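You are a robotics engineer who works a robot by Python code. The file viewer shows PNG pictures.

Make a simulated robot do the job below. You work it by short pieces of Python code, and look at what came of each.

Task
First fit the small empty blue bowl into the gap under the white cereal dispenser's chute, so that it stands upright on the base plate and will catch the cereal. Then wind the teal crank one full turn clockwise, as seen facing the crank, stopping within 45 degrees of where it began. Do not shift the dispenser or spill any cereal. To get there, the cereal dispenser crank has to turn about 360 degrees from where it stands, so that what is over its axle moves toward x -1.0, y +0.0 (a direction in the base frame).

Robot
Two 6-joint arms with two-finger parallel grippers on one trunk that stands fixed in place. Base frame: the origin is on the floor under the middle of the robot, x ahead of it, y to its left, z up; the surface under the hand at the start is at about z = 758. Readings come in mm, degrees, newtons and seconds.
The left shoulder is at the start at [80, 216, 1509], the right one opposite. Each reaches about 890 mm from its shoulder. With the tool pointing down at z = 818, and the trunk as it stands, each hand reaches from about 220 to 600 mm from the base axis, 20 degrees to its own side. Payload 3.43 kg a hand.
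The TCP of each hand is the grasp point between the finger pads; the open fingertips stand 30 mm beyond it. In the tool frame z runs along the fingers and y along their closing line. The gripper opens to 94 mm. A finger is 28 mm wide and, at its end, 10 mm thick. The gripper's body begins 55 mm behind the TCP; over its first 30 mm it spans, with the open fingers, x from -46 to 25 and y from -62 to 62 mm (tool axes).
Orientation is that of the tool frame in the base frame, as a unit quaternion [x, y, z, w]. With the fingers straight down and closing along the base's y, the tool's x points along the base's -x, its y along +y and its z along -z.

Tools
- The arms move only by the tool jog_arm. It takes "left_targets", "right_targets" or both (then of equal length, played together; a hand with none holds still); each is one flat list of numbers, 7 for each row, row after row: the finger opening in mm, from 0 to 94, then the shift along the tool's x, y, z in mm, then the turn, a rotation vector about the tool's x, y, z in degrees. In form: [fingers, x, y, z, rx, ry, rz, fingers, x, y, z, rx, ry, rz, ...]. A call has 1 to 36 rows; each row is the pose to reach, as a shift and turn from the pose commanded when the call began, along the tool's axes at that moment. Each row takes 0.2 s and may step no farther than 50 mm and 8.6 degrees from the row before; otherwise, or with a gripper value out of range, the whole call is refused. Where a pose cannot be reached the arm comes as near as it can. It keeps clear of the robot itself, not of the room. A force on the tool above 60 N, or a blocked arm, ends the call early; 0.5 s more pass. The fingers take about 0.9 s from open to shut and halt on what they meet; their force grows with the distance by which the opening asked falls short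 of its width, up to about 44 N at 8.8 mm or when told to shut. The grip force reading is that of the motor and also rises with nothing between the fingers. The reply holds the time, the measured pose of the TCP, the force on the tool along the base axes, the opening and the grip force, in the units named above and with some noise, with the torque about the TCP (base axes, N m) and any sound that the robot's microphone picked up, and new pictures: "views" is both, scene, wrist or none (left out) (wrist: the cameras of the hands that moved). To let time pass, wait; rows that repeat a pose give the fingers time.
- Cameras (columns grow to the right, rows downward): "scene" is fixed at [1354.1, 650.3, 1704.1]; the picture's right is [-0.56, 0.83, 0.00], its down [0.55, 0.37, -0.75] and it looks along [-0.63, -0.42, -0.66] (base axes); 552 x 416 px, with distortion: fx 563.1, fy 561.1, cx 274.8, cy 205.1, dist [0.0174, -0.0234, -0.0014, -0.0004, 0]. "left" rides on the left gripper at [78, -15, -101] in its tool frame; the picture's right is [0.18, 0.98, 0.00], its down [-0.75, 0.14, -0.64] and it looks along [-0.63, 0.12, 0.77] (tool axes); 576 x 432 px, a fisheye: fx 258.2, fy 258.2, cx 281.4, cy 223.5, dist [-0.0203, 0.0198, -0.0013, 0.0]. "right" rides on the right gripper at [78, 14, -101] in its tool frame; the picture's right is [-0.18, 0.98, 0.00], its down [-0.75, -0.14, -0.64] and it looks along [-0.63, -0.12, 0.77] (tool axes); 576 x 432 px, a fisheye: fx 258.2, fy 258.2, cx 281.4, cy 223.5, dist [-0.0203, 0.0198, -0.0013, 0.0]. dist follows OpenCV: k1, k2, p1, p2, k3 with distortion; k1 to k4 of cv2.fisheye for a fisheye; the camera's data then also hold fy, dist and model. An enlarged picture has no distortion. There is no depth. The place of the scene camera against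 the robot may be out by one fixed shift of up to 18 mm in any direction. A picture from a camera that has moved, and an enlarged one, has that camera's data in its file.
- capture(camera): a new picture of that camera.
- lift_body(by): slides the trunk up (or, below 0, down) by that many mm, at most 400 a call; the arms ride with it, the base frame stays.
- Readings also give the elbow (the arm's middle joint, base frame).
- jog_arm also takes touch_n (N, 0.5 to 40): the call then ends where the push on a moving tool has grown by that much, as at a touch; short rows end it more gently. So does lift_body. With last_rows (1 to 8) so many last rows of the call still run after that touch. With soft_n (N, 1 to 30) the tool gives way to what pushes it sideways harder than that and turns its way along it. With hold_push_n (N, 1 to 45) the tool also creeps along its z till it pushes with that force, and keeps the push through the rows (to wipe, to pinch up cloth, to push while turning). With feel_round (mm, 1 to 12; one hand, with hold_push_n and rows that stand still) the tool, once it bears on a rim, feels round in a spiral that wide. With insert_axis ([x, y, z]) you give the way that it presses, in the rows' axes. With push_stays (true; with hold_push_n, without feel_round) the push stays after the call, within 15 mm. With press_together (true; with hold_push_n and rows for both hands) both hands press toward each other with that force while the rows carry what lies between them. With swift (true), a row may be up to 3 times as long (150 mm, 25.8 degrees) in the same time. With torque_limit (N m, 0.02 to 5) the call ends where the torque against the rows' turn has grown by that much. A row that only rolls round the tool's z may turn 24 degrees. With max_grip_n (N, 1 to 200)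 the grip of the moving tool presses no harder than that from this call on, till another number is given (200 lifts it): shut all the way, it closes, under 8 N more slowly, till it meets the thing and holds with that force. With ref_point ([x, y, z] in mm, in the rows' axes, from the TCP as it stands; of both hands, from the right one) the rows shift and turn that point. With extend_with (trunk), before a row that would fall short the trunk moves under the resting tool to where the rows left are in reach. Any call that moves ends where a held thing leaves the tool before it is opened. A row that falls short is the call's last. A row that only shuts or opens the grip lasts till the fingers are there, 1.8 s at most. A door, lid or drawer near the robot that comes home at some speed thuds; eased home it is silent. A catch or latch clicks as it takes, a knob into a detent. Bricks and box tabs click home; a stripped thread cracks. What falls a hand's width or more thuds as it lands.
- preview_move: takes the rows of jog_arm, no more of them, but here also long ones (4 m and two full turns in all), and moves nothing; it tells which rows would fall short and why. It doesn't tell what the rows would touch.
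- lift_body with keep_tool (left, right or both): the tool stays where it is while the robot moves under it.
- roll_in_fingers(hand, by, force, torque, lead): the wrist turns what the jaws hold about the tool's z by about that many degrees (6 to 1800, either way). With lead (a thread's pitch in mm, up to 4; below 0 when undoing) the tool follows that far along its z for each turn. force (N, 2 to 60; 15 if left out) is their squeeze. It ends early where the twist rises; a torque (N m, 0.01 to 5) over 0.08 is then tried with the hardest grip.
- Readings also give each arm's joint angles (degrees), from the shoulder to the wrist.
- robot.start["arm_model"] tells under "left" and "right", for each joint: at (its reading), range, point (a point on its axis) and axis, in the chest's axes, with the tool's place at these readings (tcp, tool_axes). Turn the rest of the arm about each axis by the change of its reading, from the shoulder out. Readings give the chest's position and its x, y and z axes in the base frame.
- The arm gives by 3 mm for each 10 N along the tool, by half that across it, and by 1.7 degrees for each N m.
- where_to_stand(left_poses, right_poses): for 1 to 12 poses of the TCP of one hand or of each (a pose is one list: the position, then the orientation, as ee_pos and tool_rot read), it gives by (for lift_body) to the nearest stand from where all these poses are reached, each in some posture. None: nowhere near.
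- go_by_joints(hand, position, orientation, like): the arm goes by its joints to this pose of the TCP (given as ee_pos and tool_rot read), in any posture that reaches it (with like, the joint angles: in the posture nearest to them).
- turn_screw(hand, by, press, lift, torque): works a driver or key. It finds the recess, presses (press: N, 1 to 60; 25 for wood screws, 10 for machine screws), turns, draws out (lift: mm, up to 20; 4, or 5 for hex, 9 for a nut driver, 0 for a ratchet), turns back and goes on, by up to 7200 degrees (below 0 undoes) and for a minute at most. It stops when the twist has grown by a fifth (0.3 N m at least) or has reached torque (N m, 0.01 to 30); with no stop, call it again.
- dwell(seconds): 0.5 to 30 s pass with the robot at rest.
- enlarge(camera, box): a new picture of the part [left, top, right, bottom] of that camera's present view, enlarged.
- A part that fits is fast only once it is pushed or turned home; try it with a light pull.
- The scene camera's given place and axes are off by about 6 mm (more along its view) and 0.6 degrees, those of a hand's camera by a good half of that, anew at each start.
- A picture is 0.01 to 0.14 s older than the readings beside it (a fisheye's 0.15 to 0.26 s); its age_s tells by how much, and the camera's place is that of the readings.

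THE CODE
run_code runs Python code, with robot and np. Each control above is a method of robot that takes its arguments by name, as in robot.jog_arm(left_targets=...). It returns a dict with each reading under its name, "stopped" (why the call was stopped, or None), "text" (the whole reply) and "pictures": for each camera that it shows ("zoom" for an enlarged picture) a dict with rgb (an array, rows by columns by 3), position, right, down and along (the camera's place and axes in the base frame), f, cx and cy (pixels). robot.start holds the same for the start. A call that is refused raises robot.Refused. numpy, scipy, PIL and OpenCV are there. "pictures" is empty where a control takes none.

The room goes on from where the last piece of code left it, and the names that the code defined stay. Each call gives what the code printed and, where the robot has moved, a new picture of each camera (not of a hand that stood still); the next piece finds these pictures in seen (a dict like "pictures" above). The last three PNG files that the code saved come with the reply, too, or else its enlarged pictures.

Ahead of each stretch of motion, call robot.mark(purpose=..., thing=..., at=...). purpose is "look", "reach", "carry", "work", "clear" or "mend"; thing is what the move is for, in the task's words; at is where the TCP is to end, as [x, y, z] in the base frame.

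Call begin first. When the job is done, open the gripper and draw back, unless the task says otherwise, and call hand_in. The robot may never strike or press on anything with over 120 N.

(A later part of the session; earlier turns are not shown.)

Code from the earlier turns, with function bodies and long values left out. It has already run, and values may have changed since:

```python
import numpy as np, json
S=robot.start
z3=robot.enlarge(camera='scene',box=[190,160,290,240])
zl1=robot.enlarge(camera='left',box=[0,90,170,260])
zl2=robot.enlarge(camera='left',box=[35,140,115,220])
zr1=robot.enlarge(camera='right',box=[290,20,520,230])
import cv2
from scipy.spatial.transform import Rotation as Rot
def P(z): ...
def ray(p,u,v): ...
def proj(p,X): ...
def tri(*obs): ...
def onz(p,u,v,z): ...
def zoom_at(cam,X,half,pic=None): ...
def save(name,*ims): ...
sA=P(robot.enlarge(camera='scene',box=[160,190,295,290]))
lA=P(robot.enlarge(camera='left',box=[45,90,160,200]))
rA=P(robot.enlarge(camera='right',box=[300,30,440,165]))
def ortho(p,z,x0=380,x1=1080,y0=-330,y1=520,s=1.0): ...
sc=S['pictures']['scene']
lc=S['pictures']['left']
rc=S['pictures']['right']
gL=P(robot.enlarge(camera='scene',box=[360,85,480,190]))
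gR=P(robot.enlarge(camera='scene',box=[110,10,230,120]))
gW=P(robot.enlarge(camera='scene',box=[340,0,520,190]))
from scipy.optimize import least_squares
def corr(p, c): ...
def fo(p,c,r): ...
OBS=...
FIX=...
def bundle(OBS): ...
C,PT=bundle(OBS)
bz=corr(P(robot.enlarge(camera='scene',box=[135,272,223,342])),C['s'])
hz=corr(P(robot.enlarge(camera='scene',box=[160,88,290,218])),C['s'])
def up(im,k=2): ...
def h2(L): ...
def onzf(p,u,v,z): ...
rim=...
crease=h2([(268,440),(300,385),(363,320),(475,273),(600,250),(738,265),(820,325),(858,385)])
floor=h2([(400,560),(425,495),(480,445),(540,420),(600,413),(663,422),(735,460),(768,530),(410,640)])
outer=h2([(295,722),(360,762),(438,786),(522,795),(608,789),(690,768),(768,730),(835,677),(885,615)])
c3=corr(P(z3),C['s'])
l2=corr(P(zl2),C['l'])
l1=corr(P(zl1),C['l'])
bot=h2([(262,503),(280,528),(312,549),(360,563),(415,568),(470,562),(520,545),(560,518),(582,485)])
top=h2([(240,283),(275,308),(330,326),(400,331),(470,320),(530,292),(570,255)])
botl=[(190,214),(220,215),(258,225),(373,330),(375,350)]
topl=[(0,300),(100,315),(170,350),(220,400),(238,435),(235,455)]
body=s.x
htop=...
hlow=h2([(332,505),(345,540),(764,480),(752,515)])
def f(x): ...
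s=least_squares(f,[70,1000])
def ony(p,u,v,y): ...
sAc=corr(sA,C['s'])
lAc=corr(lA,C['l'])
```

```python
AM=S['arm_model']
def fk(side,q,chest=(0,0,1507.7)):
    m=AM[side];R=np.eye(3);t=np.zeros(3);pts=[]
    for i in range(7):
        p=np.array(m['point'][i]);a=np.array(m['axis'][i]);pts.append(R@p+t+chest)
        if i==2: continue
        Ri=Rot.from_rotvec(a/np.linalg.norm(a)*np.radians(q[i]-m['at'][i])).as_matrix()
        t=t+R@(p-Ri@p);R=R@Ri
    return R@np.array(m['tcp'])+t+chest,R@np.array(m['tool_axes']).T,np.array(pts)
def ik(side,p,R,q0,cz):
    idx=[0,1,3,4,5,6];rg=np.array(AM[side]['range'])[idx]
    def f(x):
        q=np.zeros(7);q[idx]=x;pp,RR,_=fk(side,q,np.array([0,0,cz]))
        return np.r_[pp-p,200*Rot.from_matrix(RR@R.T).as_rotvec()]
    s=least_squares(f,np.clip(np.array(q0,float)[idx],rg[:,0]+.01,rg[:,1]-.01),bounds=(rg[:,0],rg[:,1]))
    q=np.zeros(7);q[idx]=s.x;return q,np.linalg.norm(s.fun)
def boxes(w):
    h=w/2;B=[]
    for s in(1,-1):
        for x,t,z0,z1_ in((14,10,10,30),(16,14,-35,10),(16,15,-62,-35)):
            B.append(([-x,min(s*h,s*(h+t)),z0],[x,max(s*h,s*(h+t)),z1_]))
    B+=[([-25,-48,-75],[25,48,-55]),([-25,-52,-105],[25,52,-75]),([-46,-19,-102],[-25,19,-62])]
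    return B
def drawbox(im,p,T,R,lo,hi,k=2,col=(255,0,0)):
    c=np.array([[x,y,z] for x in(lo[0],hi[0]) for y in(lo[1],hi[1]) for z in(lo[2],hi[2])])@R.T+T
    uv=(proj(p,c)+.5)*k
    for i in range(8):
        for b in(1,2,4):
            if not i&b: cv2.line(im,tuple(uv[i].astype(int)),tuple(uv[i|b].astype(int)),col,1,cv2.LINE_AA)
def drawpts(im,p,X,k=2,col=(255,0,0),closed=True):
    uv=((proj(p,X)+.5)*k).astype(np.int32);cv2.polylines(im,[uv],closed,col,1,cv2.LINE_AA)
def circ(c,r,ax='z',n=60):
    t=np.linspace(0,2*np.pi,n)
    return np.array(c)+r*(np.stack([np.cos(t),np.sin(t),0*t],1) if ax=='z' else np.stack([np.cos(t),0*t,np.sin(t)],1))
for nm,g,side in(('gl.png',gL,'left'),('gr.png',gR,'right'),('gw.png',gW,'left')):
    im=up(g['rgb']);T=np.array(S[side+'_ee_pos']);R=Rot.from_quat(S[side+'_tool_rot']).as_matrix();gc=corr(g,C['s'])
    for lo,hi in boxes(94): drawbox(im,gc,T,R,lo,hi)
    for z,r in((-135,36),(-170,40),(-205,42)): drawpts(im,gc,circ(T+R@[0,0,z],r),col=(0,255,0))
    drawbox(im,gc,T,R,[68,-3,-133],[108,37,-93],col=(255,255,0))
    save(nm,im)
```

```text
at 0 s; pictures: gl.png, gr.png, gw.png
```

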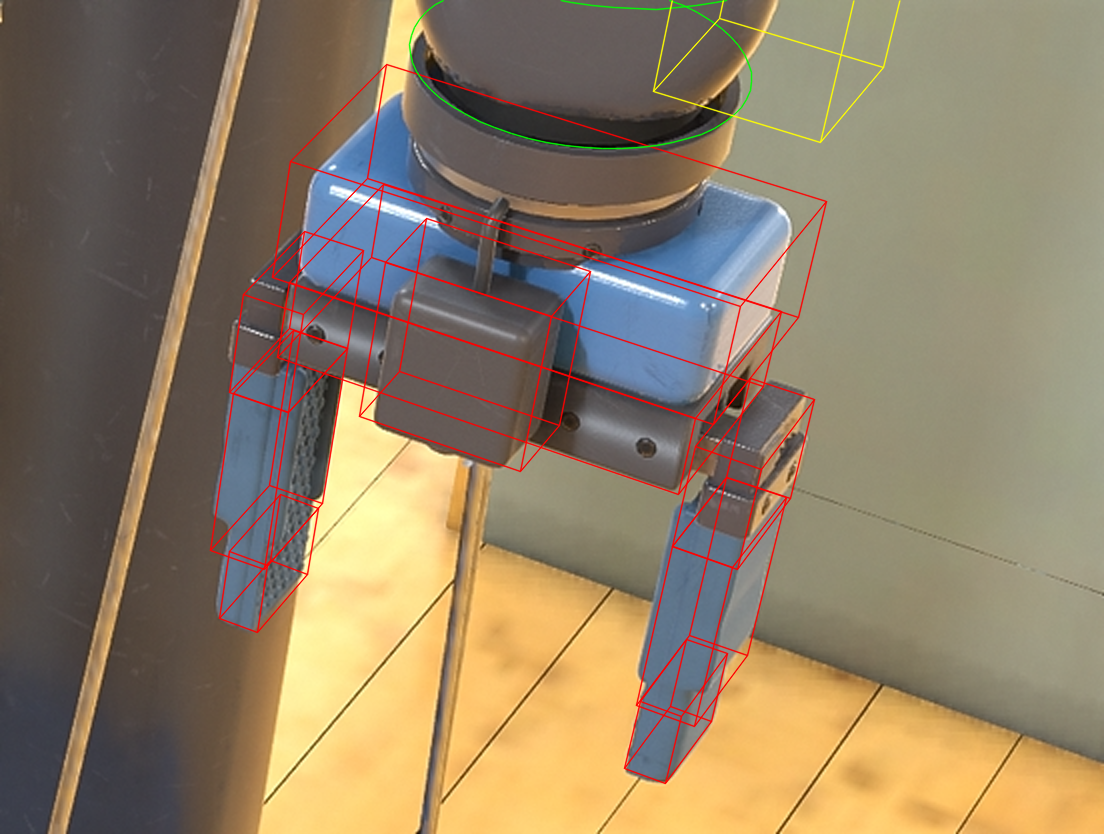

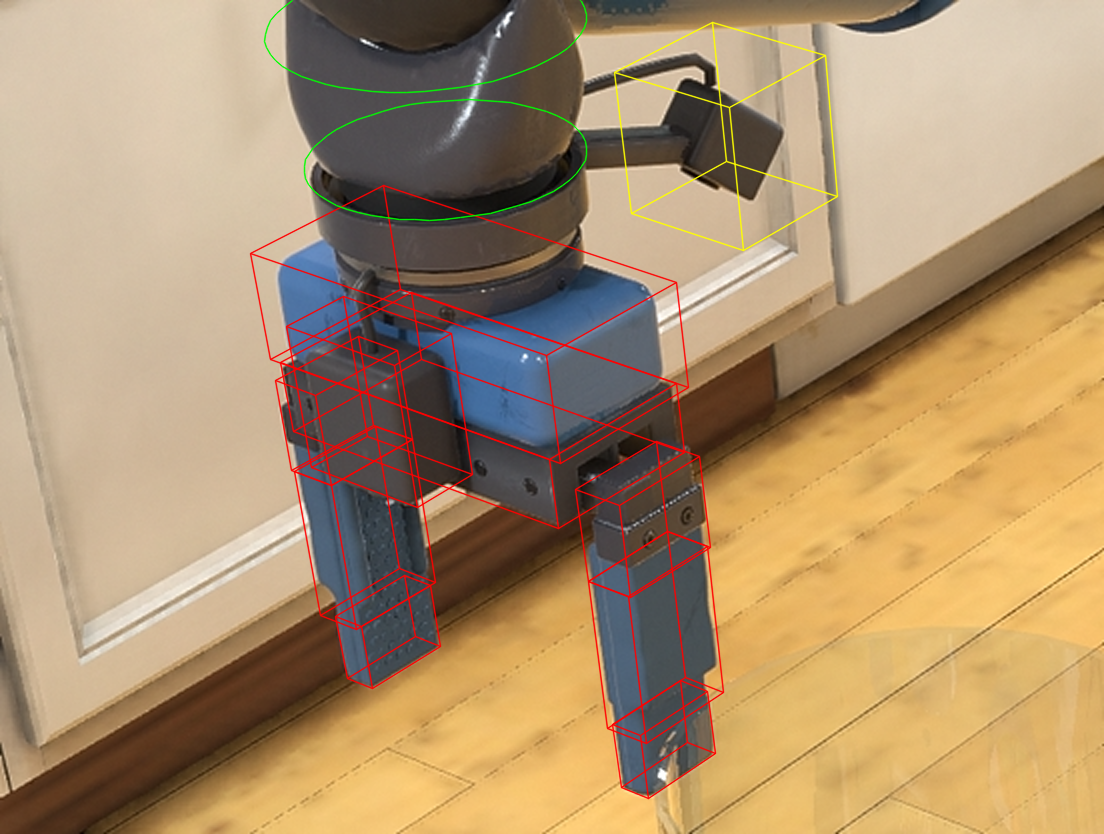

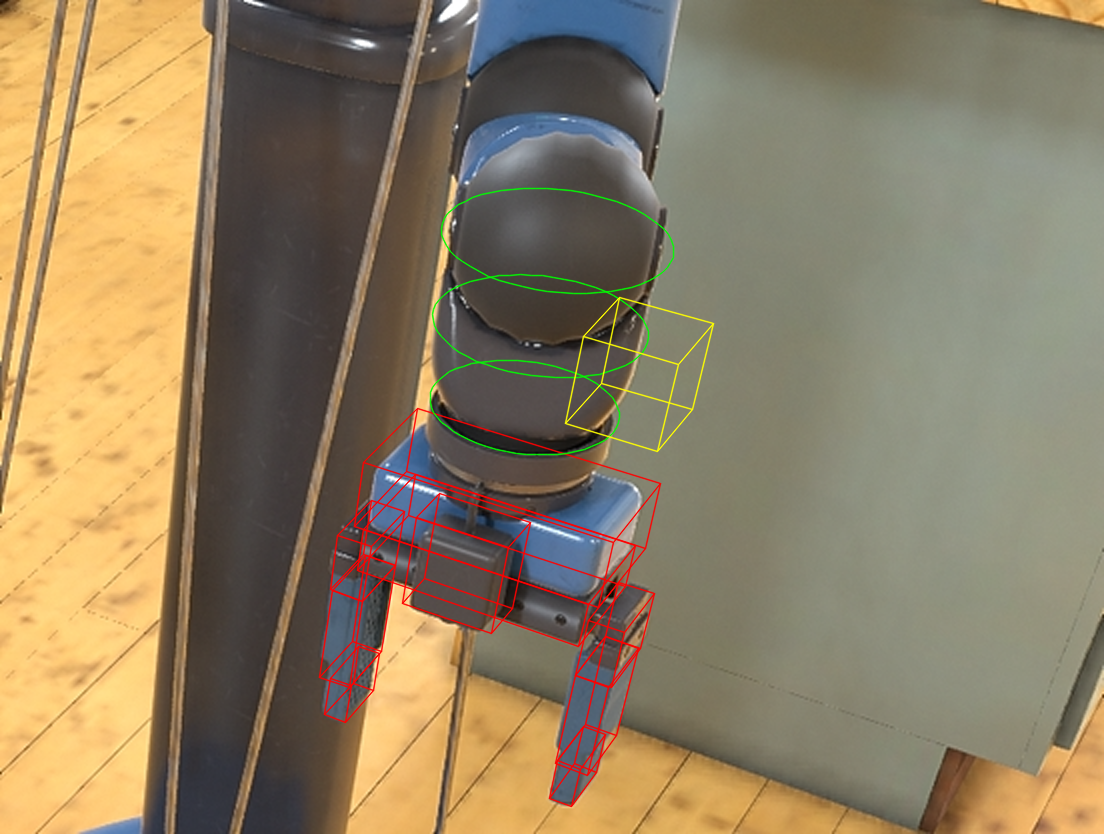

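```python
def boxpts(lo,hi,st=6):
    ax=[np.linspace(a,b,max(2,int(np.ceil((b-a)/st))+1)) for a,b in zip(lo,hi)]
    G=np.stack(np.meshgrid(*ax,indexing='ij'),-1).reshape(-1,3)
    m=((G==np.array(lo))|(G==np.array(hi))).any(1);return G[m]
_hp={}
def handpts(w,side='left'):
    k=(round(w),side)
    if k not in _hp:
        B=boxes(w);fing=np.vstack([boxpts(*b) for b in B[:6]]);bod=[boxpts(*b) for b in B[6:]]
        for z in np.arange(-105,-250,-8): bod.append(circ([0,0,z],36 if z>-140 else 40,n=30))
        s=-1 if side=='left' else 1
        bod.append(boxpts([70,s*17-17,-130],[105,s*17+17,-95]));bod.append(boxpts([30,s*10-12,-135],[75,s*10+12,-105]))
        _hp[k]=(fing,np.vstack(bod))
    return _hp[k]
def sd_box(X,lo,hi):
    d=np.maximum(np.array(lo)-X,X-np.array(hi));return np.linalg.norm(np.maximum(d,0),axis=1)+np.minimum(d.max(1),0)
def sd_cyl(X,c,r,z0,z1_):
    d=np.stack([np.hypot(X[:,0]-c[0],X[:,1]-c[1])-r,np.maximum(z0-X[:,2],X[:,2]-z1_)],1);return np.linalg.norm(np.maximum(d,0),axis=1)+np.minimum(d.max(1),0)
AX=np.array([648,28.5])
def world(X):
    r=np.hypot(X[:,0]-AX[0],X[:,1]-AX[1])
    cone=((r-36)*48-(X[:,2]-945)*34)/np.hypot(48,34)
    return dict(body=sd_cyl(X,AX,36,880,945),hopper=np.maximum(sd_cyl(X,AX,70,945,1117),cone),
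      column=sd_box(X,[600,-75,760],[696,-38,970]),brk=sd_box(X,[618,-40,915],[678,0,970]),
      crank=np.minimum(np.minimum(sd_box(X,[604,76,904],[621,113,921]),sd_box(X,[604,76,907],[655,83,919])),sd_box(X,[636,60,902],[660,78,924])),
      plate=sd_box(X,[558,-82,750],[737,128,765]),table=sd_box(X,[398,-600,715],[1500,640,756]),
      muffin=sd_cyl(X,[613,367],38,750,815),mug=sd_cyl(X,[850,405],42,750,860))
def clear(T,R,w,side='left',k=3):
    X=np.vstack(handpts(w,side))@R.T+T;d={a:round(float(b.min()),1) for a,b in world(X).items()}
    return sorted(d.items(),key=lambda x:x[1])[:k]
def armclear(pts,k=2):
    out={}
    for a,b,r in((pts[1],pts[3],55),(pts[3],pts[4],50),(pts[4],pts[5],45)):
        X=np.linspace(a,b,25)
        for n,d in world(X).items(): out[n]=min(out.get(n,1e9),round(float(d.min()-r)))
    return sorted(out.items(),key=lambda x:x[1])[:k]
def grip(c,zrim,phi,beta,a=19,depth=20,sgn=1):
    # depth: how far the middle of the fingertips goes down the wall from the rim
    ph,be,a=np.radians([phi,beta,a]);er=np.array([np.cos(ph),np.sin(ph),0]);et=np.array([-np.sin(ph),np.cos(ph),0]);U=np.array([0,0,1.])
    w=np.sin(a)*er+np.cos(a)*U;n=np.cos(a)*er-np.sin(a)*U;b=np.cos(be)*w+np.sin(be)*et
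    rimp=np.array([c[0],c[1],zrim])+70.3*er
    mid=rimp-w*depth/2;tip=mid-b*depth/2/np.cos(be)
    z=-b;y=sgn*n;return tip+30*b,np.stack([np.cross(y,z),y,z],1)
for sgn in(1,-1):
  for beta in(30,40,50,60):
    for phi in(90,110,125,140,155,170):
        T,R=grip([648,40],820,phi,beta,depth=16,sgn=sgn)
        print(sgn,beta,phi,clear(T,R,25),(T-205*R[:,2]).round())
```

```text
1 30 90 [('crank', -8.1), ('body', 25.4), ('plate', 25.9)] [535. 171. 997.]
1 30 110 [('crank', -4.3), ('body', 23.8), ('plate', 25.9)] [497. 125. 997.]
1 30 125 [('crank', 3.3), ('body', 22.0), ('plate', 25.9)] [480.  83. 997.]
1 30 140 [('crank', 16.4), ('body', 19.6), ('plate', 25.9)] [475.  38. 997.]
1 30 155 [('body', 16.8), ('plate', 25.9), ('hopper', 28.3)] [481.  -7. 997.]
1 30 170 [('body', 13.8), ('column', 14.4), ('brk', 24.1)] [499. -48. 997.]
1 40 90 [('crank', -4.1), ('plate', 24.0), ('body', 28.4)] [504. 164. 975.]
1 40 110 [('crank', -0.6), ('plate', 24.0), ('body', 26.1)] [470. 107. 975.]
1 40 125 [('crank', 15.8), ('body', 23.8), ('plate', 24.0)] [459.  59. 975.]
1 40 140 [('body', 21.1), ('plate', 24.0), ('crank', 28.1)] [460.   9. 975.]
1 40 155 [('body', 18.2), ('plate', 24.0), ('column', 28.6)] [475. -39. 975.]
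1 40 170 [('column', 4.8), ('body', 15.2), ('plate', 24.0)] [501. -81. 975.]
1 50 90 [('crank', 6.0), ('plate', 22.4), ('table', 31.4)] [478. 154. 948.]
1 50 110 [('crank', 12.7), ('plate', 22.4), ('body', 29.1)] [449.  89. 948.]
1 50 125 [('plate', 22.4), ('body', 26.5), ('crank', 26.6)] [443.  36. 948.]
1 50 140 [('plate', 22.4), ('body', 23.6), ('table', 31.4)] [451. -17. 948.]
1 50 155 [('body', 20.6), ('column', 21.5), ('plate', 22.4)] [472. -66. 948.]
1 50 170 [('column', -1.7), ('body', 17.7), ('plate', 22.4)] [ 506. -108.  948.]
1 60 90 [('crank', 10.3), ('plate', 21.1), ('table', 22.0)] [458. 143. 916.]
1 60 110 [('plate', 21.1), ('table', 22.0), ('crank', 24.9)] [434.  72. 916.]
1 60 125 [('plate', 21.1), ('table', 22.0), ('body', 28.5)] [433.  16. 916.]
1 60 140 [('plate', 21.1), ('table', 22.0), ('body', 25.5)] [447. -39. 916.]
1 60 155 [('column', 15.5), ('plate', 20.2), ('table', 22.0)] [474. -88. 916.]
1 60 170 [('column', -5.7), ('plate', 18.4), ('body', 19.7)] [ 513. -129.  916.]
-1 30 90 [('crank', -8.1), ('body', 25.4), ('plate', 25.9)] [535. 171. 997.]
-1 30 110 [('crank', -4.3), ('body', 23.8), ('plate', 25.9)] [497. 125. 997.]
-1 30 125 [('crank', 3.3), ('body', 22.0), ('plate', 25.9)] [480.  83. 997.]
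-1 30 140 [('crank', 16.4), ('body', 19.6), ('plate', 25.9)] [475.  38. 997.]
-1 30 155 [('body', 16.8), ('plate', 25.9), ('hopper', 28.3)] [481.  -7. 997.]
-1 30 170 [('body', 13.8), ('column', 14.4), ('brk', 24.1)] [499. -48. 997.]
-1 40 90 [('crank', -4.1), ('plate', 24.0), ('body', 28.4)] [504. 164. 975.]
-1 40 110 [('crank', 4.5), ('plate', 24.0), ('body', 26.1)] [470. 107. 975.]
-1 40 125 [('crank', 16.2), ('body', 23.8), ('plate', 24.0)] [459.  59. 975.]
-1 40 140 [('body', 21.1), ('plate', 24.0), ('crank', 29.8)] [460.   9. 975.]
-1 40 155 [('body', 18.2), ('plate', 24.0), ('column', 28.6)] [475. -39. 975.]
-1 40 170 [('column', 4.8), ('body', 15.2), ('plate', 24.0)] [501. -81. 975.]
-1 50 90 [('crank', 8.3), ('plate', 22.4), ('table', 31.4)] [478. 154. 948.]
-1 50 110 [('crank', 18.0), ('plate', 22.4), ('body', 29.1)] [449.  89. 948.]
-1 50 125 [('plate', 22.4), ('body', 26.5), ('crank', 29.3)] [443.  36. 948.]
-1 50 140 [('plate', 22.4), ('body', 23.6), ('table', 31.4)] [451. -17. 948.]
-1 50 155 [('body', 20.6), ('column', 21.5), ('plate', 22.4)] [472. -66. 948.]
-1 50 170 [('column', -1.7), ('body', 17.7), ('plate', 22.4)] [ 506. -108.  948.]
-1 60 90 [('plate', 21.1), ('crank', 21.7), ('table', 30.1)] [458. 143. 916.]
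-1 60 110 [('plate', 21.1), ('table', 30.1), ('crank', 30.4)] [434.  72. 916.]
-1 60 125 [('plate', 21.1), ('body', 28.5), ('table', 30.1)] [433.  16. 916.]
-1 60 140 [('plate', 21.1), ('body', 25.5), ('table', 30.1)] [447. -39. 916.]
-1 60 155 [('column', 15.5), ('plate', 21.1), ('body', 22.5)] [474. -88. 916.]
-1 60 170 [('column', -5.7), ('body', 19.7), ('plate', 21.1)] [ 513. -129.  916.]
at 0 s; pictures: none, as the robot has not moved
```

```python
BC=np.array([880.5,81.5]);q0=S['left_joint angles']
def crankpose(th,roll,y=122,c=(647.7,912.8),r=35):
    # th: degrees turned from the start (handle at -x); roll: the hand's turn
    t=np.radians(th);p=np.array([c[0]-r*np.cos(t),y,c[1]-r*np.sin(t)])
    R0=np.array([[1,0,0],[0,0,1],[0,-1,0.]]).T
    return p,R0@Rot.from_rotvec([0,0,np.radians(roll)]).as_matrix()
for cz in(1100,1150,1200,1240):
    print('chest',cz)
    for nm,(T,R) in dict(p90=grip(BC,810,90,48,depth=17),p100=grip(BC,810,100,48,depth=17),p107=grip(BC,810,107,48,depth=17),fin=grip([648,40],820,123,48,depth=17)).items():
        q,e=ik('left',T,R,[0,50,0,60,0,-70,0],cz);print(' ',nm,q.round(),round(e,1),clear(T,R,30),armclear(fk('left',q,np.array([0,0,cz]))[2]))
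    q=[10,40,0,60,-90,-100,160]
    for sg in(-90,90):
      q=[10,40,0,60,sg,-100,160]
      for th in(15,90,180,270,345):
        T,R=crankpose(th,th);q,e=ik('left',T,R,q,cz)
        if e<20: print('  crank',th,q.round(),round(e,1),clear(T,R,18,k=4),armclear(fk('left',q,np.array([0,0,cz]))[2]))
def pose(T,R): return list(map(float,T))+list(map(float,Rot.from_matrix(R).as_quat()))
print(robot.where_to_stand(left_poses=[pose(*grip(BC,810,100,48,depth=17)),pose(*grip([648,40],820,123,48,depth=17))])['text'])
```

```text
-7. -56.  33.] 0.0 [('hopper', 14.4), ('table', 19.9), ('crank', 27.2)] [('crank', -6), ('hopper', 27)]
  fin [-25.  17.   0. 115. -31. -90.  54.] 0.0 [('plate', 20.9), ('crank', 22.3), ('body', 25.8)] [('table', 59), ('hopper', 88)]
  crank 90 [  11.   40.    0.   62.   92. -101.  103.] 0.0 [('crank', 10.9), ('muffin', 23.0), ('body', 28.1), ('hopper', 53.7)] [('muffin', 8), ('table', 26)]
  crank 180 [  10.   48.    0.   53.   92. -100.   12.] 0.0 [('crank', 16.5), ('body', 30.8), ('hopper', 32.8), ('muffin', 62.9)] [('muffin', 37), ('table', 64)]
  crank 270 [  11.   42.    0.   70.   94. -100.  -67.] 0.0 [('crank', 11.4), ('hopper', 13.2), ('body', 28.1), ('muffin', 81.9)] [('table', 54), ('muffin', 58)]
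  crank 345 [  12.   35.    0.   78.   95. -101. -141.] 0.0 [('crank', -6.7), ('hopper', 28.9), ('body', 29.4), ('muffin', 66.9)] [('table', 26), ('muffin', 45)]
  crank 90 [  11.   40.    0.   62.   92. -101.  103.] 0.0 [('crank', 10.9), ('muffin', 23.0), ('body', 28.1), ('hopper', 53.7)] [('muffin', 8), ('table', 26)]
  crank 180 [  10.   48.    0.   53.   92. -100.   12.] 0.0 [('crank', 16.5), ('body', 30.8), ('hopper', 32.8), ('muffin', 62.9)] [('muffin', 37), ('table', 64)]
  crank 270 [  11.   42.    0.   70.   94. -100.  -67.] 0.0 [('crank', 11.4), ('hopper', 13.2), ('body', 28.1), ('muffin', 81.9)] [('table', 54), ('muffin', 58)]
  crank 345 [  12.   35.    0.   78.   95. -101. -141.] 0.0 [('crank', -6.7), ('hopper', 28.9), ('body', 29.4), ('muffin', 66.9)] [('table', 26), ('muffin', 45)]
chest 1150
  p90 [ -2.  55.   0.  37.  17. -43.   3.] 0.0 [('table', 19.9), ('plate', 39.0), ('hopper', 71.8)] [('crank', 44), ('hopper', 67)]
  p100 [ -5.  50.   0.  47.   2. -46.  22.] 0.0 [('table', 19.9), ('plate', 34.2), ('hopper', 36.4)] [('crank', 16), ('hopper', 45)]
  p107 [ -7.  48.   0.  50.  -8. -48.  35.] 0.0 [('hopper', 14.4), ('table', 19.9), ('crank', 27.2)] [('crank', -4), ('hopper', 26)]
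  fin [-25.  13.   0. 111. -31. -83.  58.] 0.0 [('plate', 20.9), ('crank', 22.3), ('body', 25.8)] [('table', 84), ('hopper', 88)]
  crank 15 [  12.   35.    0.   65.   94. -103.  172.] 16.4 [('crank', -6.7), ('body', 29.4), ('hopper', 37.6), ('muffin', 48.9)] [('muffin', 27), ('table', 49)]
  crank 90 [  11.   40.    0.   54.   91. -101.   94.] 0.0 [('crank', 10.9), ('muffin', 23.0), ('body', 28.1), ('hopper', 53.7)] [('muffin', 16), ('table', 58)]
  crank 180 [  10.   48.    0.   45.   90. -100.    3.] 0.0 [('crank', 16.5), ('body', 30.8), ('hopper', 32.8), ('muffin', 62.9)] [('muffin', 51), ('table', 97)]
  crank 270 [  11.   40.    0.   65.   93. -101.  -74.] 0.0 [('crank', 11.4), ('hopper', 13.2), ('body', 28.1), ('muffin', 81.9)] [('muffin', 70), ('table', 84)]
  crank 345 [  12.   33.    0.   73.   93. -101. -148.] 0.0 [('crank', -6.7), ('hopper', 28.9), ('body', 29.4), ('muffin', 66.9)] [('muffin', 52), ('table', 55)]
  crank 15 [  12.   35.    0.   65.   94. -103.  172.] 16.4 [('crank', -6.7), ('body', 29.4), ('hopper', 37.6), ('muffin', 48.9)] [('muffin', 27), ('table', 49)]
  crank 90 [  11.   40.    0.   54.   91. -101.   94.] 0.0 [('crank', 10.9), ('muffin', 23.0), ('body', 28.1), ('hopper', 53.7)] [('muffin', 16), ('table', 58)]
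  crank 180 [  10.   48.    0.   45.   90. -100.    3.] 0.0 [('crank', 16.5), ('body', 30.8), ('hopper', 32.8), ('muffin', 62.9)] [('muffin', 51), ('table', 97)]
  crank 270 [  11.   40.    0.   65.   93. -101.  -74.] 0.0 [('crank', 11.4), ('hopper', 13.2), ('body', 28.1), ('muffin', 81.9)] [('muffin', 70), ('table', 84)]
  crank 345 [  12.   33.    0.   73.   93. -101. -148.] 0.0 [('crank', -6.7), ('hopper', 28.9), ('body', 29.4), ('muffin', 66.9)] [('muffin', 52), ('table', 55)]
chest 1200
  p90 [ -2.  62.   0.  12.  26. -27.  -8.] 2.0 [('table', 19.9), ('plate', 39.0), ('hopper', 71.8)] [('crank', 53), ('hopper', 56)]
  p100 [ -5.  51.   0.  35.   2. -35.  22.] 0.0 [('table', 19.9), ('plate', 34.2), ('hopper', 36.4)] [('crank', 20), ('hopper', 41)]
  p107 [ -7.  49.   0.  40.  -9. -38.  37.] 0.0 [('hopper', 14.4), ('table', 19.9), ('crank', 27.2)] [('crank', 0), ('hopper', 24)]
  fin [-25.  10.   0. 105. -32. -75.  63.] 0.0 [('plate', 20.9), ('crank', 22.3), ('body', 25.8)] [('hopper', 88), ('table', 107)]
  crank 15 [  12.   33.    0.   62.   91. -102.  170.] 0.0 [('crank', -6.7), ('body', 29.4), ('hopper', 37.6), ('muffin', 48.9)] [('muffin', 43), ('table', 80)]
  crank 90 [  11.   42.    0.   41.   89. -101.   83.] 0.0 [('crank', 10.9), ('muffin', 23.0), ('body', 28.1), ('hopper', 53.7)] [('muffin', 20), ('table', 77)]
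  crank 180 [  10.   51.    0.   29.   88. -100.  -10.] 0.0 [('crank', 16.5), ('body', 30.8), ('hopper', 32.8), ('muffin', 62.9)] [('muffin', 60), ('mug', 107)]
  crank 270 [  11.   40.    0.   58.   91. -101.  -83.] 0.0 [('crank', 11.4), ('hopper', 13.2), ('body', 28.1), ('muffin', 81.9)] [('muffin', 81), ('table', 114)]
  crank 345 [  12.   33.    0.   65.   92. -102. -157.] 0.0 [('crank', -6.7), ('hopper', 28.9), ('body', 29.4), ('muffin', 66.9)] [('muffin', 59), ('table', 86)]
  crank 15 [  12.   33.    0.   62.   91. -102.  170.] 0.0 [('crank', -6.7), ('body', 29.4), ('hopper', 37.6), ('muffin', 48.9)] [('muffin', 43), ('table', 80)]
  crank 90 [  11.   42.    0.   41.   89. -101.   83.] 0.0 [('crank', 10.9), ('muffin', 23.0), ('body', 28.1), ('hopper', 53.7)] [('muffin', 20), ('table', 77)]
  crank 180 [  10.   51.    0.   29.   88. -100.  -10.] 0.0 [('crank', 16.5), ('body', 30.8), ('hopper', 32.8), ('muffin', 62.9)] [('muffin', 60), ('mug', 107)]
  crank 270 [  11.   40.    0.   58.   91. -101.  -83.] 0.0 [('crank', 11.4), ('hopper', 13.2), ('body', 28.1), ('muffin', 81.9)] [('muffin', 81), ('table', 114)]
  crank 345 [  12.   33.    0.   65.   92. -102. -157.] 0.0 [('crank', -6.7), ('hopper', 28.9), ('body', 29.4), ('muffin', 66.9)] [('muffin', 59), ('table', 86)]
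chest 1240
  p90 [ -2.  59.   0.  12.  28. -23. -10.] 17.3 [('table', 19.9), ('plate', 39.0), ('hopper', 71.8)] [('crank', 52), ('hopper', 53)]
  p100 [ -5.  58.   0.  12.   4. -20.  20.] 3.6 [('table', 19.9), ('plate', 34.2), ('hopper', 36.4)] [('crank', 29), ('hopper', 32)]
  p107 [ -7.  54.   0.  22. -13. -26.  41.] 0.0 [('hopper', 14.4), ('table', 19.9), ('crank', 27.2)] [('crank', 8), ('hopper', 19)]
  fin [-25.   9.   0. 100. -33. -69.  67.] 0.0 [('plate', 20.9), ('crank', 22.3), ('body', 25.8)] [('hopper', 88), ('crank', 118)]
  crank 15 [  12.   33.    0.   53.   89. -102.  162.] 0.0 [('crank', -6.7), ('body', 29.4), ('hopper', 37.6), ('muffin', 48.9)] [('muffin', 44), ('table', 103)]
  crank 90 [  11.   49.    0.   19.   86. -100.   67.] 0.0 [('crank', 10.9), ('muffin', 23.0), ('body', 28.1), ('hopper', 53.7)] [('muffin', 20), ('table', 77)]
  crank 180 [ 11.  56.   0.  12.  86. -98. -22.] 7.8 [('crank', 16.5), ('body', 30.8), ('hopper', 32.8), ('muffin', 62.9)] [('muffin', 64), ('table', 117)]
  crank 270 [  11.   40.    0.   50.   90. -101.  -90.] 0.0 [('crank', 11.4), ('hopper', 13.2), ('body', 28.1), ('muffin', 81.9)] [('muffin', 88), ('table', 143)]
  crank 345 [  12.   33.    0.   58.   90. -102. -165.] 0.0 [('crank', -6.7), ('hopper', 28.9), ('body', 29.4), ('muffin', 66.9)] [('muffin', 62), ('table', 114)]
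  crank 15 [  12.   33.    0.   53.   89. -102.  162.] 0.0 [('crank', -6.7), ('body', 29.4), ('hopper', 37.6), ('muffin', 48.9)] [('muffin', 44), ('table', 103)]
  crank 90 [  11.   49.    0.   19.   86. -100.   67.] 0.0 [('crank', 10.9), ('muffin', 23.0), ('body', 28.1), ('hopper', 53.7)] [('muffin', 20), ('table', 77)]
  crank 180 [ 11.  56.   0.  12.  86. -98. -22.] 7.8 [('crank', 16.5), ('body', 30.8), ('hopper', 32.8), ('muffin', 62.9)] [('muffin', 64), ('table', 117)]
  crank 270 [  11.   40.    0.   50.   90. -101.  -90.] 0.0 [('crank', 11.4), ('hopper', 13.2), ('body', 28.1), ('muffin', 81.9)] [('muffin', 88), ('table', 143)]
  crank 345 [  12.   33.    0.   58.   90. -102. -165.] 0.0 [('crank', -6.7), ('hopper', 28.9), ('body', 29.4), ('muffin', 66.9)] [('muffin', 62), ('table', 114)]
by: -500.0
at 0 s; pictures: scene
```

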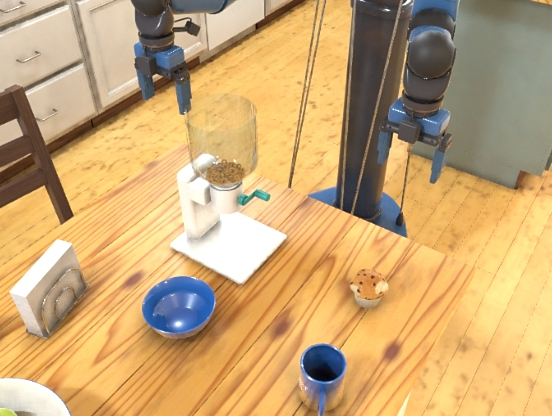

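```python
CMD={s:(np.array(S[s+'_ee_pos']),Rot.from_quat(S[s+'_tool_rot']).as_matrix()) for s in('left','right')}
def rows(side,L,base=None):
    T0,R0=base or CMD[side];out=[]
    for w,T,R in L:
        out+=[float(w)]+list(map(float,R0.T@(np.array(T)-T0)))+list(map(float,np.degrees(Rot.from_matrix(R0.T@R).as_rotvec())))
    return out
for dz in(330,360,400):
    T,R=grip(BC,810,93,47,depth=17);T2,R2=grip([648,40],820,125,47,depth=17)
    D=np.array([0,0,dz])
    r=robot.preview_move(left_targets=rows('left',[(40,T-60*R[:,2]+D,R),(40,T+D,R),(40,T2+D,R2)]))
    print(dz,r['text'])
for dz in(0,50,100,150,200,250,300,350):
    print(dz,robot.where_to_stand(left_poses=[pose(T+[0,0,dz],R)])['text'].split('\n')[0])
mz=corr(P(robot.enlarge(camera='scene',box=[330,255,410,320])),C['s'])
ml=corr(P(robot.enlarge(camera='left',box=[230,120,305,195])),C['l'])
mr=corr(P(robot.enlarge(camera='right',box=[495,55,560,120])),C['r'])
```

```text
330 every row is in reach
360 every row is in reach
400 every row is in reach
0 by: -500.0
50 by: -500.0
100 by: -400.0
150 by: -400.0
200 by: -300.0
250 by: -300.0
300 by: -200.0
350 by: -200.0
at 0 s; pictures: scene, 029_zoom.png, 030_zoom.png, 031_zoom.png
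```

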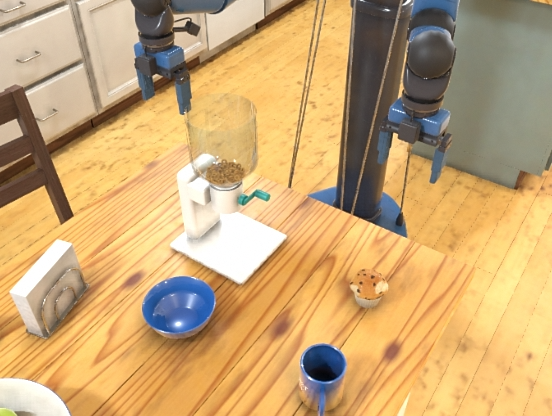

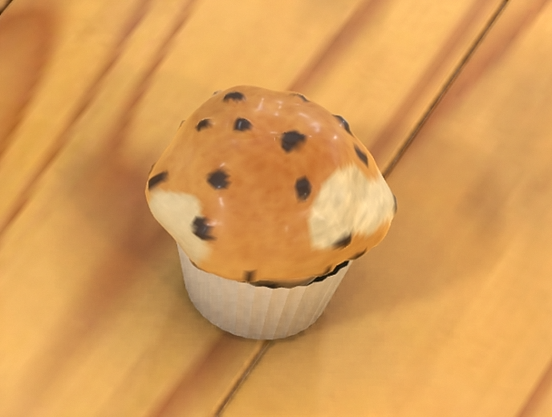

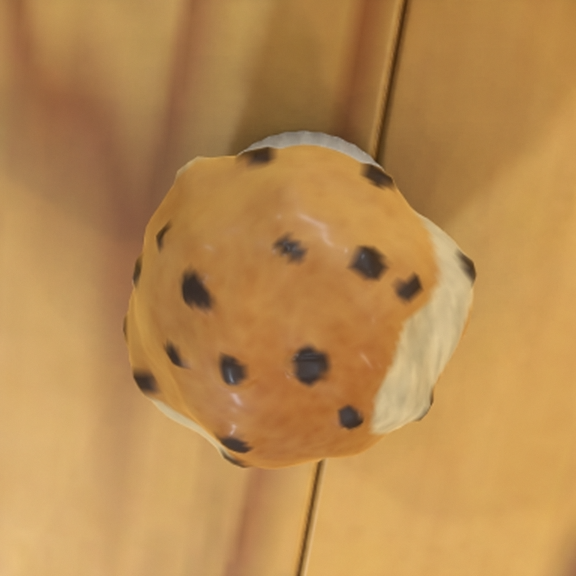

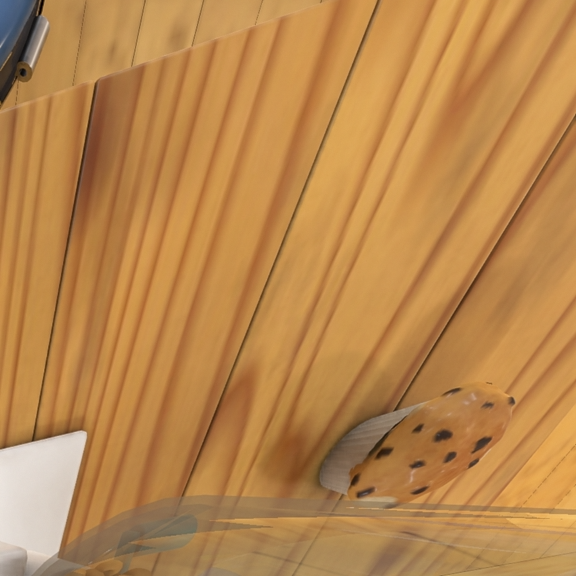

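```python
print('muffin top',tri((mz,293,141),(ml,310,365)),tri((mz,242,125),(ml,233,370)))
from scipy.interpolate import CubicSpline,PchipInterpolator
from scipy.spatial.transform import RotationSpline,Slerp
def resample(W,T,R,vmax=42,wmax=7.8,ramp=2.5):
    R=Rot.from_matrix(R) if not isinstance(R,Rot) else R
    dl=np.linalg.norm(np.diff(T,axis=0),axis=1);da=np.degrees((R[:-1].inv()*R[1:]).magnitude())
    c=np.r_[0,np.cumsum(np.maximum(dl/vmax,da/wmax)+1e-9)];n=int(np.ceil(c[-1]+ramp))
    v=np.minimum(1,np.minimum(np.arange(n)+.5,n-np.arange(n)-.5)/ramp);s=np.cumsum(v)/v.sum()*c[-1];s[-1]=c[-1]
    Rs=Slerp(c,R)(s).as_matrix()
    return [(float(np.interp(x,c,W)),np.array([np.interp(x,c,T[:,k]) for k in range(3)]),Rs[i]) for i,x in enumerate(s)]
def path(K,**kw):
    W=np.array([k[0] for k in K],float);T=np.array([k[1] for k in K],float);R=Rot.from_matrix([k[2] for k in K])
    d=np.linalg.norm(np.diff(T,axis=0),axis=1)+1.5*np.degrees((R[:-1].inv()*R[1:]).magnitude())+1e-3
    u=np.r_[0,np.cumsum(d)];x=np.linspace(0,u[-1],400)
    m=len(K)//2;rv=(R[m].inv()*R).as_rotvec()
    return resample(np.interp(x,u,W),PchipInterpolator(u,T)(x),R[m]*Rot.from_rotvec(PchipInterpolator(u,rv)(x)),**kw)
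def line_n(a,b,n):
    s=np.arange(1,n+1)/n;s=s*s*(3-2*s);Rs=Slerp([0,1],Rot.from_matrix([a[2],b[2]]))(s).as_matrix()
    return [(a[0]+(b[0]-a[0])*x,np.array(a[1])+(np.array(b[1])-a[1])*x,Rs[i]) for i,x in enumerate(s)]
LAST=S
def meas(r,side): return np.array(r[side+'_ee_pos']),Rot.from_quat(r[side+'_tool_rot']).as_matrix()
def show(r,sides=('left',)):
    global LAST;LAST=r
    print('stopped:',r['stopped'],'t',r['clock'],'chest',r['chest position'])
    for s in sides: print(s,[r[s+k] for k in('_ee_pos','_tool_rot','_contact_force','_wrist_torque','_gripper_width','_grip_force','_joint angles')])
def check(L,side='left',cz=None,q=None,every=2):
    cz=cz or LAST['chest position'][2];q=LAST[side+'_joint angles'] if q is None else q
    for i,(w,T,R) in enumerate(L):
        q,e=ik(side,T,R,q,cz)
        if i%every==0 or i==len(L)-1: print(i,T.round(),q.round()[[0,1,3,4,5,6]],round(e,1),clear(T,R,w,side,2),armclear(fk(side,q,np.array([0,0,cz]))[2],1))
    return q
Tg,Rg=grip(BC,810,92,46,depth=19)
TL1=np.array([735,275,1020.])
L1=path([(94,*CMD['left']),(44,TL1,Rg)])
RR=(Rot.from_euler('z',22,degrees=True)*Rot.from_euler('y',-55,degrees=True)).as_matrix()@CMD['right'][1];TR=np.array([590,-170,1055.])
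n=max(len(L1),11)
L1=line_n((94,*CMD['left']),(44,TL1,Rg),n);R1=line_n((94,*CMD['right']),(94,TR,RR),n)
ql=check(L1,every=4);qr=check(R1,'right',every=4)
for cz in(1400,1270,1148):
    ql=check(L1[-1:],cz=cz,q=ql);qr=check(R1[-1:],'right',cz=cz,q=qr)
print(robot.preview_move(left_targets=rows('left',L1),right_targets=rows('right',R1))['text'])
```

```text
muffin top (array([617.1, 373.3, 827.1]), [0.4, 0.4]) (array([620.9, 357.3, 828. ]), [0.1, 0.1])
0 [ 523.  370. 1070.] [  20.   20.   93.    1. -113.  -19.] 0.0 [('muffin', 230.7), ('hopper', 230.9)] [('hopper', 284)]
4 [ 612.  330. 1049.] [ 17.  22.  85.  12. -89. -11.] 0.0 [('hopper', 182.8), ('muffin', 195.0)] [('hopper', 252)]
8 [ 716.  283. 1024.] [ 12.  26.  66.  24. -53. -11.] 0.0 [('hopper', 144.1), ('mug', 170.4)] [('hopper', 194)]
10 [ 735.  275. 1020.] [ 11.  28.  60.  28. -46. -13.] 0.0 [('hopper', 136.7), ('crank', 158.5)] [('hopper', 182)]
0 [ 621. -143. 1090.] [  -8.   33.   76.    0. -108.    7.] 0.0 [('hopper', 41.0), ('column', 90.3)] [('hopper', 159)]
4 [ 608. -154. 1075.] [ -5.  17.  96.   4. -89.  -3.] 0.0 [('hopper', 53.7), ('column', 77.9)] [('hopper', 177)]
8 [ 593. -168. 1058.] [  1.   2. 102.  20. -58. -25.] 0.0 [('hopper', 68.9), ('column', 69.4)] [('hopper', 219)]
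10 [ 590. -170. 1055.] [  3.  -0. 102.  26. -52. -31.] 0.0 [('column', 68.7), ('hopper', 72.2)] [('hopper', 228)]
0 [ 735.  275. 1020.] [ 11.  28.  79.  22. -63.  -3.] 0.0 [('hopper', 136.7), ('crank', 158.5)] [('hopper', 182)]
0 [ 590. -170. 1055.] [  3.   4. 117.  21. -70. -23.] 0.0 [('column', 68.7), ('hopper', 72.2)] [('hopper', 228)]
0 [ 735.  275. 1020.] [ 11.  35.  91.  20. -81.   4.] 0.0 [('hopper', 136.7), ('crank', 158.5)] [('hopper', 181)]
0 [ 590. -170. 1055.] [  3.  17. 128.  20. -92. -14.] 0.0 [('column', 68.7), ('hopper', 72.2)] [('table', 196)]
0 [ 735.  275. 1020.] [ 11.  47.  95.  20. -96.   9.] 0.0 [('hopper', 136.7), ('crank', 158.5)] [('table', 121)]
0 [ 590. -170. 1055.] [   3.   35.  130.   22. -112.   -6.] 0.0 [('column', 68.7), ('hopper', 72.2)] [('table', 87)]
every row is in reach
at 0 s; pictures: scene
```

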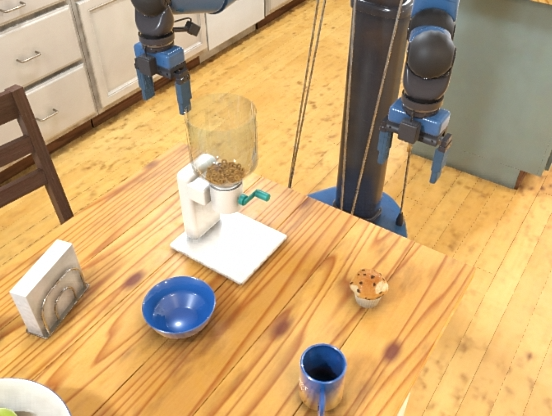

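```python
RR=(Rot.from_euler('z',20,degrees=True)*Rot.from_euler('y',-65,degrees=True)).as_matrix()@CMD['right'][1];TR=np.array([600,-180,1065.])
L1=line_n((94,*CMD['left']),(44,TL1,Rg),13);R1=line_n((94,*CMD['right']),(94,TR,RR),13)
qr=check(R1,'right',every=4);check(R1[-1:],'right',cz=1148,q=qr)
def go(L=None,Rr=None,**kw):
    a={}
    if L: a['left_targets']=rows('left',L)
    if Rr: a['right_targets']=rows('right',Rr)
    r=robot.jog_arm(**a,**kw)
    for s,X in(('left',L),('right',Rr)):
        if X: CMD[s]=(np.array(X[-1][1]),X[-1][2]) if not r['stopped'] else meas(r,s)
    show(r,[s for s,X in(('left',L),('right',Rr)) if X]);return r
pv=robot.preview_move(left_targets=rows('left',L1),right_targets=rows('right',R1))['text'];print(pv)
assert 'every row is in reach' in pv
robot.mark(purpose='reach',thing='small empty blue bowl',at=TL1.tolist())
r=go(L1,R1)
assert not r['stopped']
r=robot.lift_body(by=-355,keep_tool='both');show(r,('left','right'));print(r['text'])
```

```text
0 [ 621. -143. 1090.] [  -8.   33.   76.    0. -108.    7.] 0.0 [('hopper', 41.0), ('column', 90.7)] [('hopper', 159)]
4 [ 615. -155. 1082.] [ -5.  20.  94.   3. -92.   0.] 0.0 [('hopper', 52.6), ('column', 84.6)] [('hopper', 176)]
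8 [ 605. -172. 1071.] [  0.   4. 103.  16. -58. -18.] 0.0 [('hopper', 69.0), ('column', 81.7)] [('hopper', 213)]
12 [ 600. -180. 1065.] [  5.  -2.  99.  35. -41. -39.] 0.0 [('hopper', 78.2), ('column', 82.5)] [('hopper', 239)]
0 [ 600. -180. 1065.] [   5.   31.  132.   23. -100.   -7.] 0.0 [('hopper', 78.2), ('column', 82.5)] [('table', 87)]
every row is in reach
stopped: None t 3.1 chest [0.1, 0.1, 1507.7]
left [[734.9, 272.7, 1021.4], [-0.08, 0.907, -0.146, 0.387], [0.2, 0.6, -0.2], [-0.01, -0.01, 0.0], 44.2, 0.0, [11.0, 27.4, 0.0, 60.4, 28.0, -45.7, -12.7]]
right [[600.8, -179.4, 1065.4], [-0.144, 0.832, 0.093, 0.528], [0.2, -0.2, 0.7], [-0.02, 0.02, -0.01], 94.1, 0.0, [4.4, -1.6, 0.0, 99.5, 35.0, -40.6, -38.7]]
stopped: None t 8.9 chest [-0.5, 0.0, 1155.4]
left [[735.1, 272.7, 1020.5], [-0.08, 0.907, -0.146, 0.387], [0.3, -0.1, -0.4], [-0.01, 0.0, -0.03], 44.2, 0.1, [11.0, 46.3, 0.0, 94.8, 19.7, -95.1, 9.4]]
right [[600.6, -179.1, 1065.7], [-0.144, 0.832, 0.093, 0.528], [-0.5, 0.2, 0.0], [-0.01, 0.04, -0.01], 94.1, 0.0, [4.4, 30.3, 0.0, 132.1, 22.1, -98.9, -7.1]]
clock: 8.9
left_ee_pos: [735.1, 272.7, 1020.5]
left_tool_rot: [-0.08, 0.907, -0.146, 0.387]
left_contact_force: [0.3, -0.1, -0.4]
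left_wrist_torque: [-0.01, 0.0, -0.03]
left_gripper_width: 44.2
left_grip_force: 0.1
left_joint angles: [11.0, 46.3, 0.0, 94.8, 19.7, -95.1, 9.4]
left_elbow: [361.0, 270.7, 931.9]
right_ee_pos: [600.6, -179.1, 1065.7]
right_tool_rot: [-0.144, 0.832, 0.093, 0.528]
right_contact_force: [-0.5, 0.2, 0.0]
right_wrist_torque: [-0.01, 0.04, -0.01]
right_gripper_width: 94.1
right_grip_force: 0.0
right_joint angles: [4.4, 30.3, 0.0, 132.1, 22.1, -98.9, -7.1]
right_elbow: [293.2, -229.9, 858.7]
trunk travel left (down, up): [-485.0, 355.0]
chest position: [-0.5, 0.0, 1155.4]
chest axes: [[1.0, 0.0, -0.0003], [0.0, 1.0, -0.0001], [0.0003, 0.0001, 1.0]]
at 9 s; pictures: scene, right, left
```

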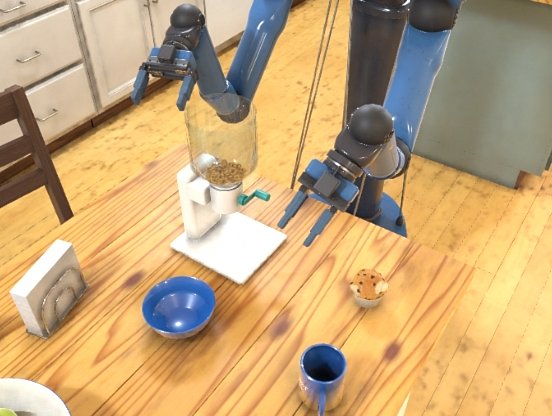

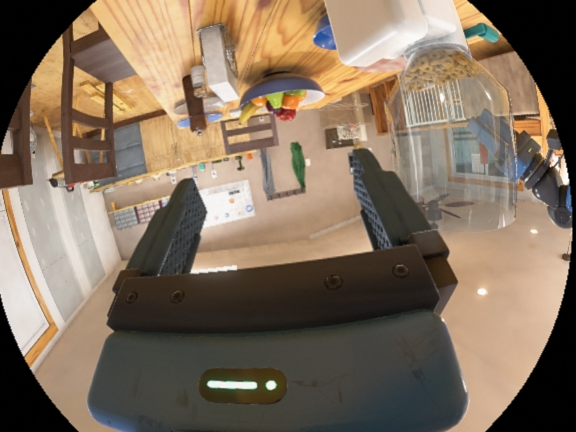

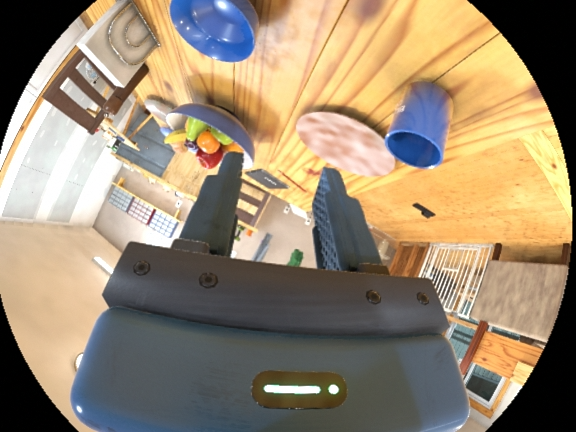

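```python
CMD['left']=meas(r,'left');CMD['right']=meas(r,'right')
lb_raw=P(robot.enlarge(camera='left',box=[160,0,270,80]));lb=corr(lb_raw,C['l'])
im=up(lb['rgb']);drawpts(im,lb,circ([*BC,810],72.7));drawpts(im,lb,circ([*BC,778.4],61.6),col=(0,255,0));save('a.png',im)
rk_raw=P(robot.enlarge(camera='right',box=[440,5,510,65]));rk=corr(rk_raw,C['r'])
im=up(rk['rgb']);drawpts(im,rk,circ([612.7,112.8,912.8],8.5,'y'));drawpts(im,rk,circ([648,28.5,945],36),col=(0,255,0));save('b.png',im)
g2=P(robot.enlarge(camera='scene',box=[265,145,385,255]));gc=corr(g2,C['s']);im=up(g2['rgb'])
for lo,hi in boxes(44): drawbox(im,gc,*CMD['left'],lo,hi)
save('c.png',im);pose_g2=CMD['left']
```

```text
at 9 s; pictures: a.png, b.png, c.png
```

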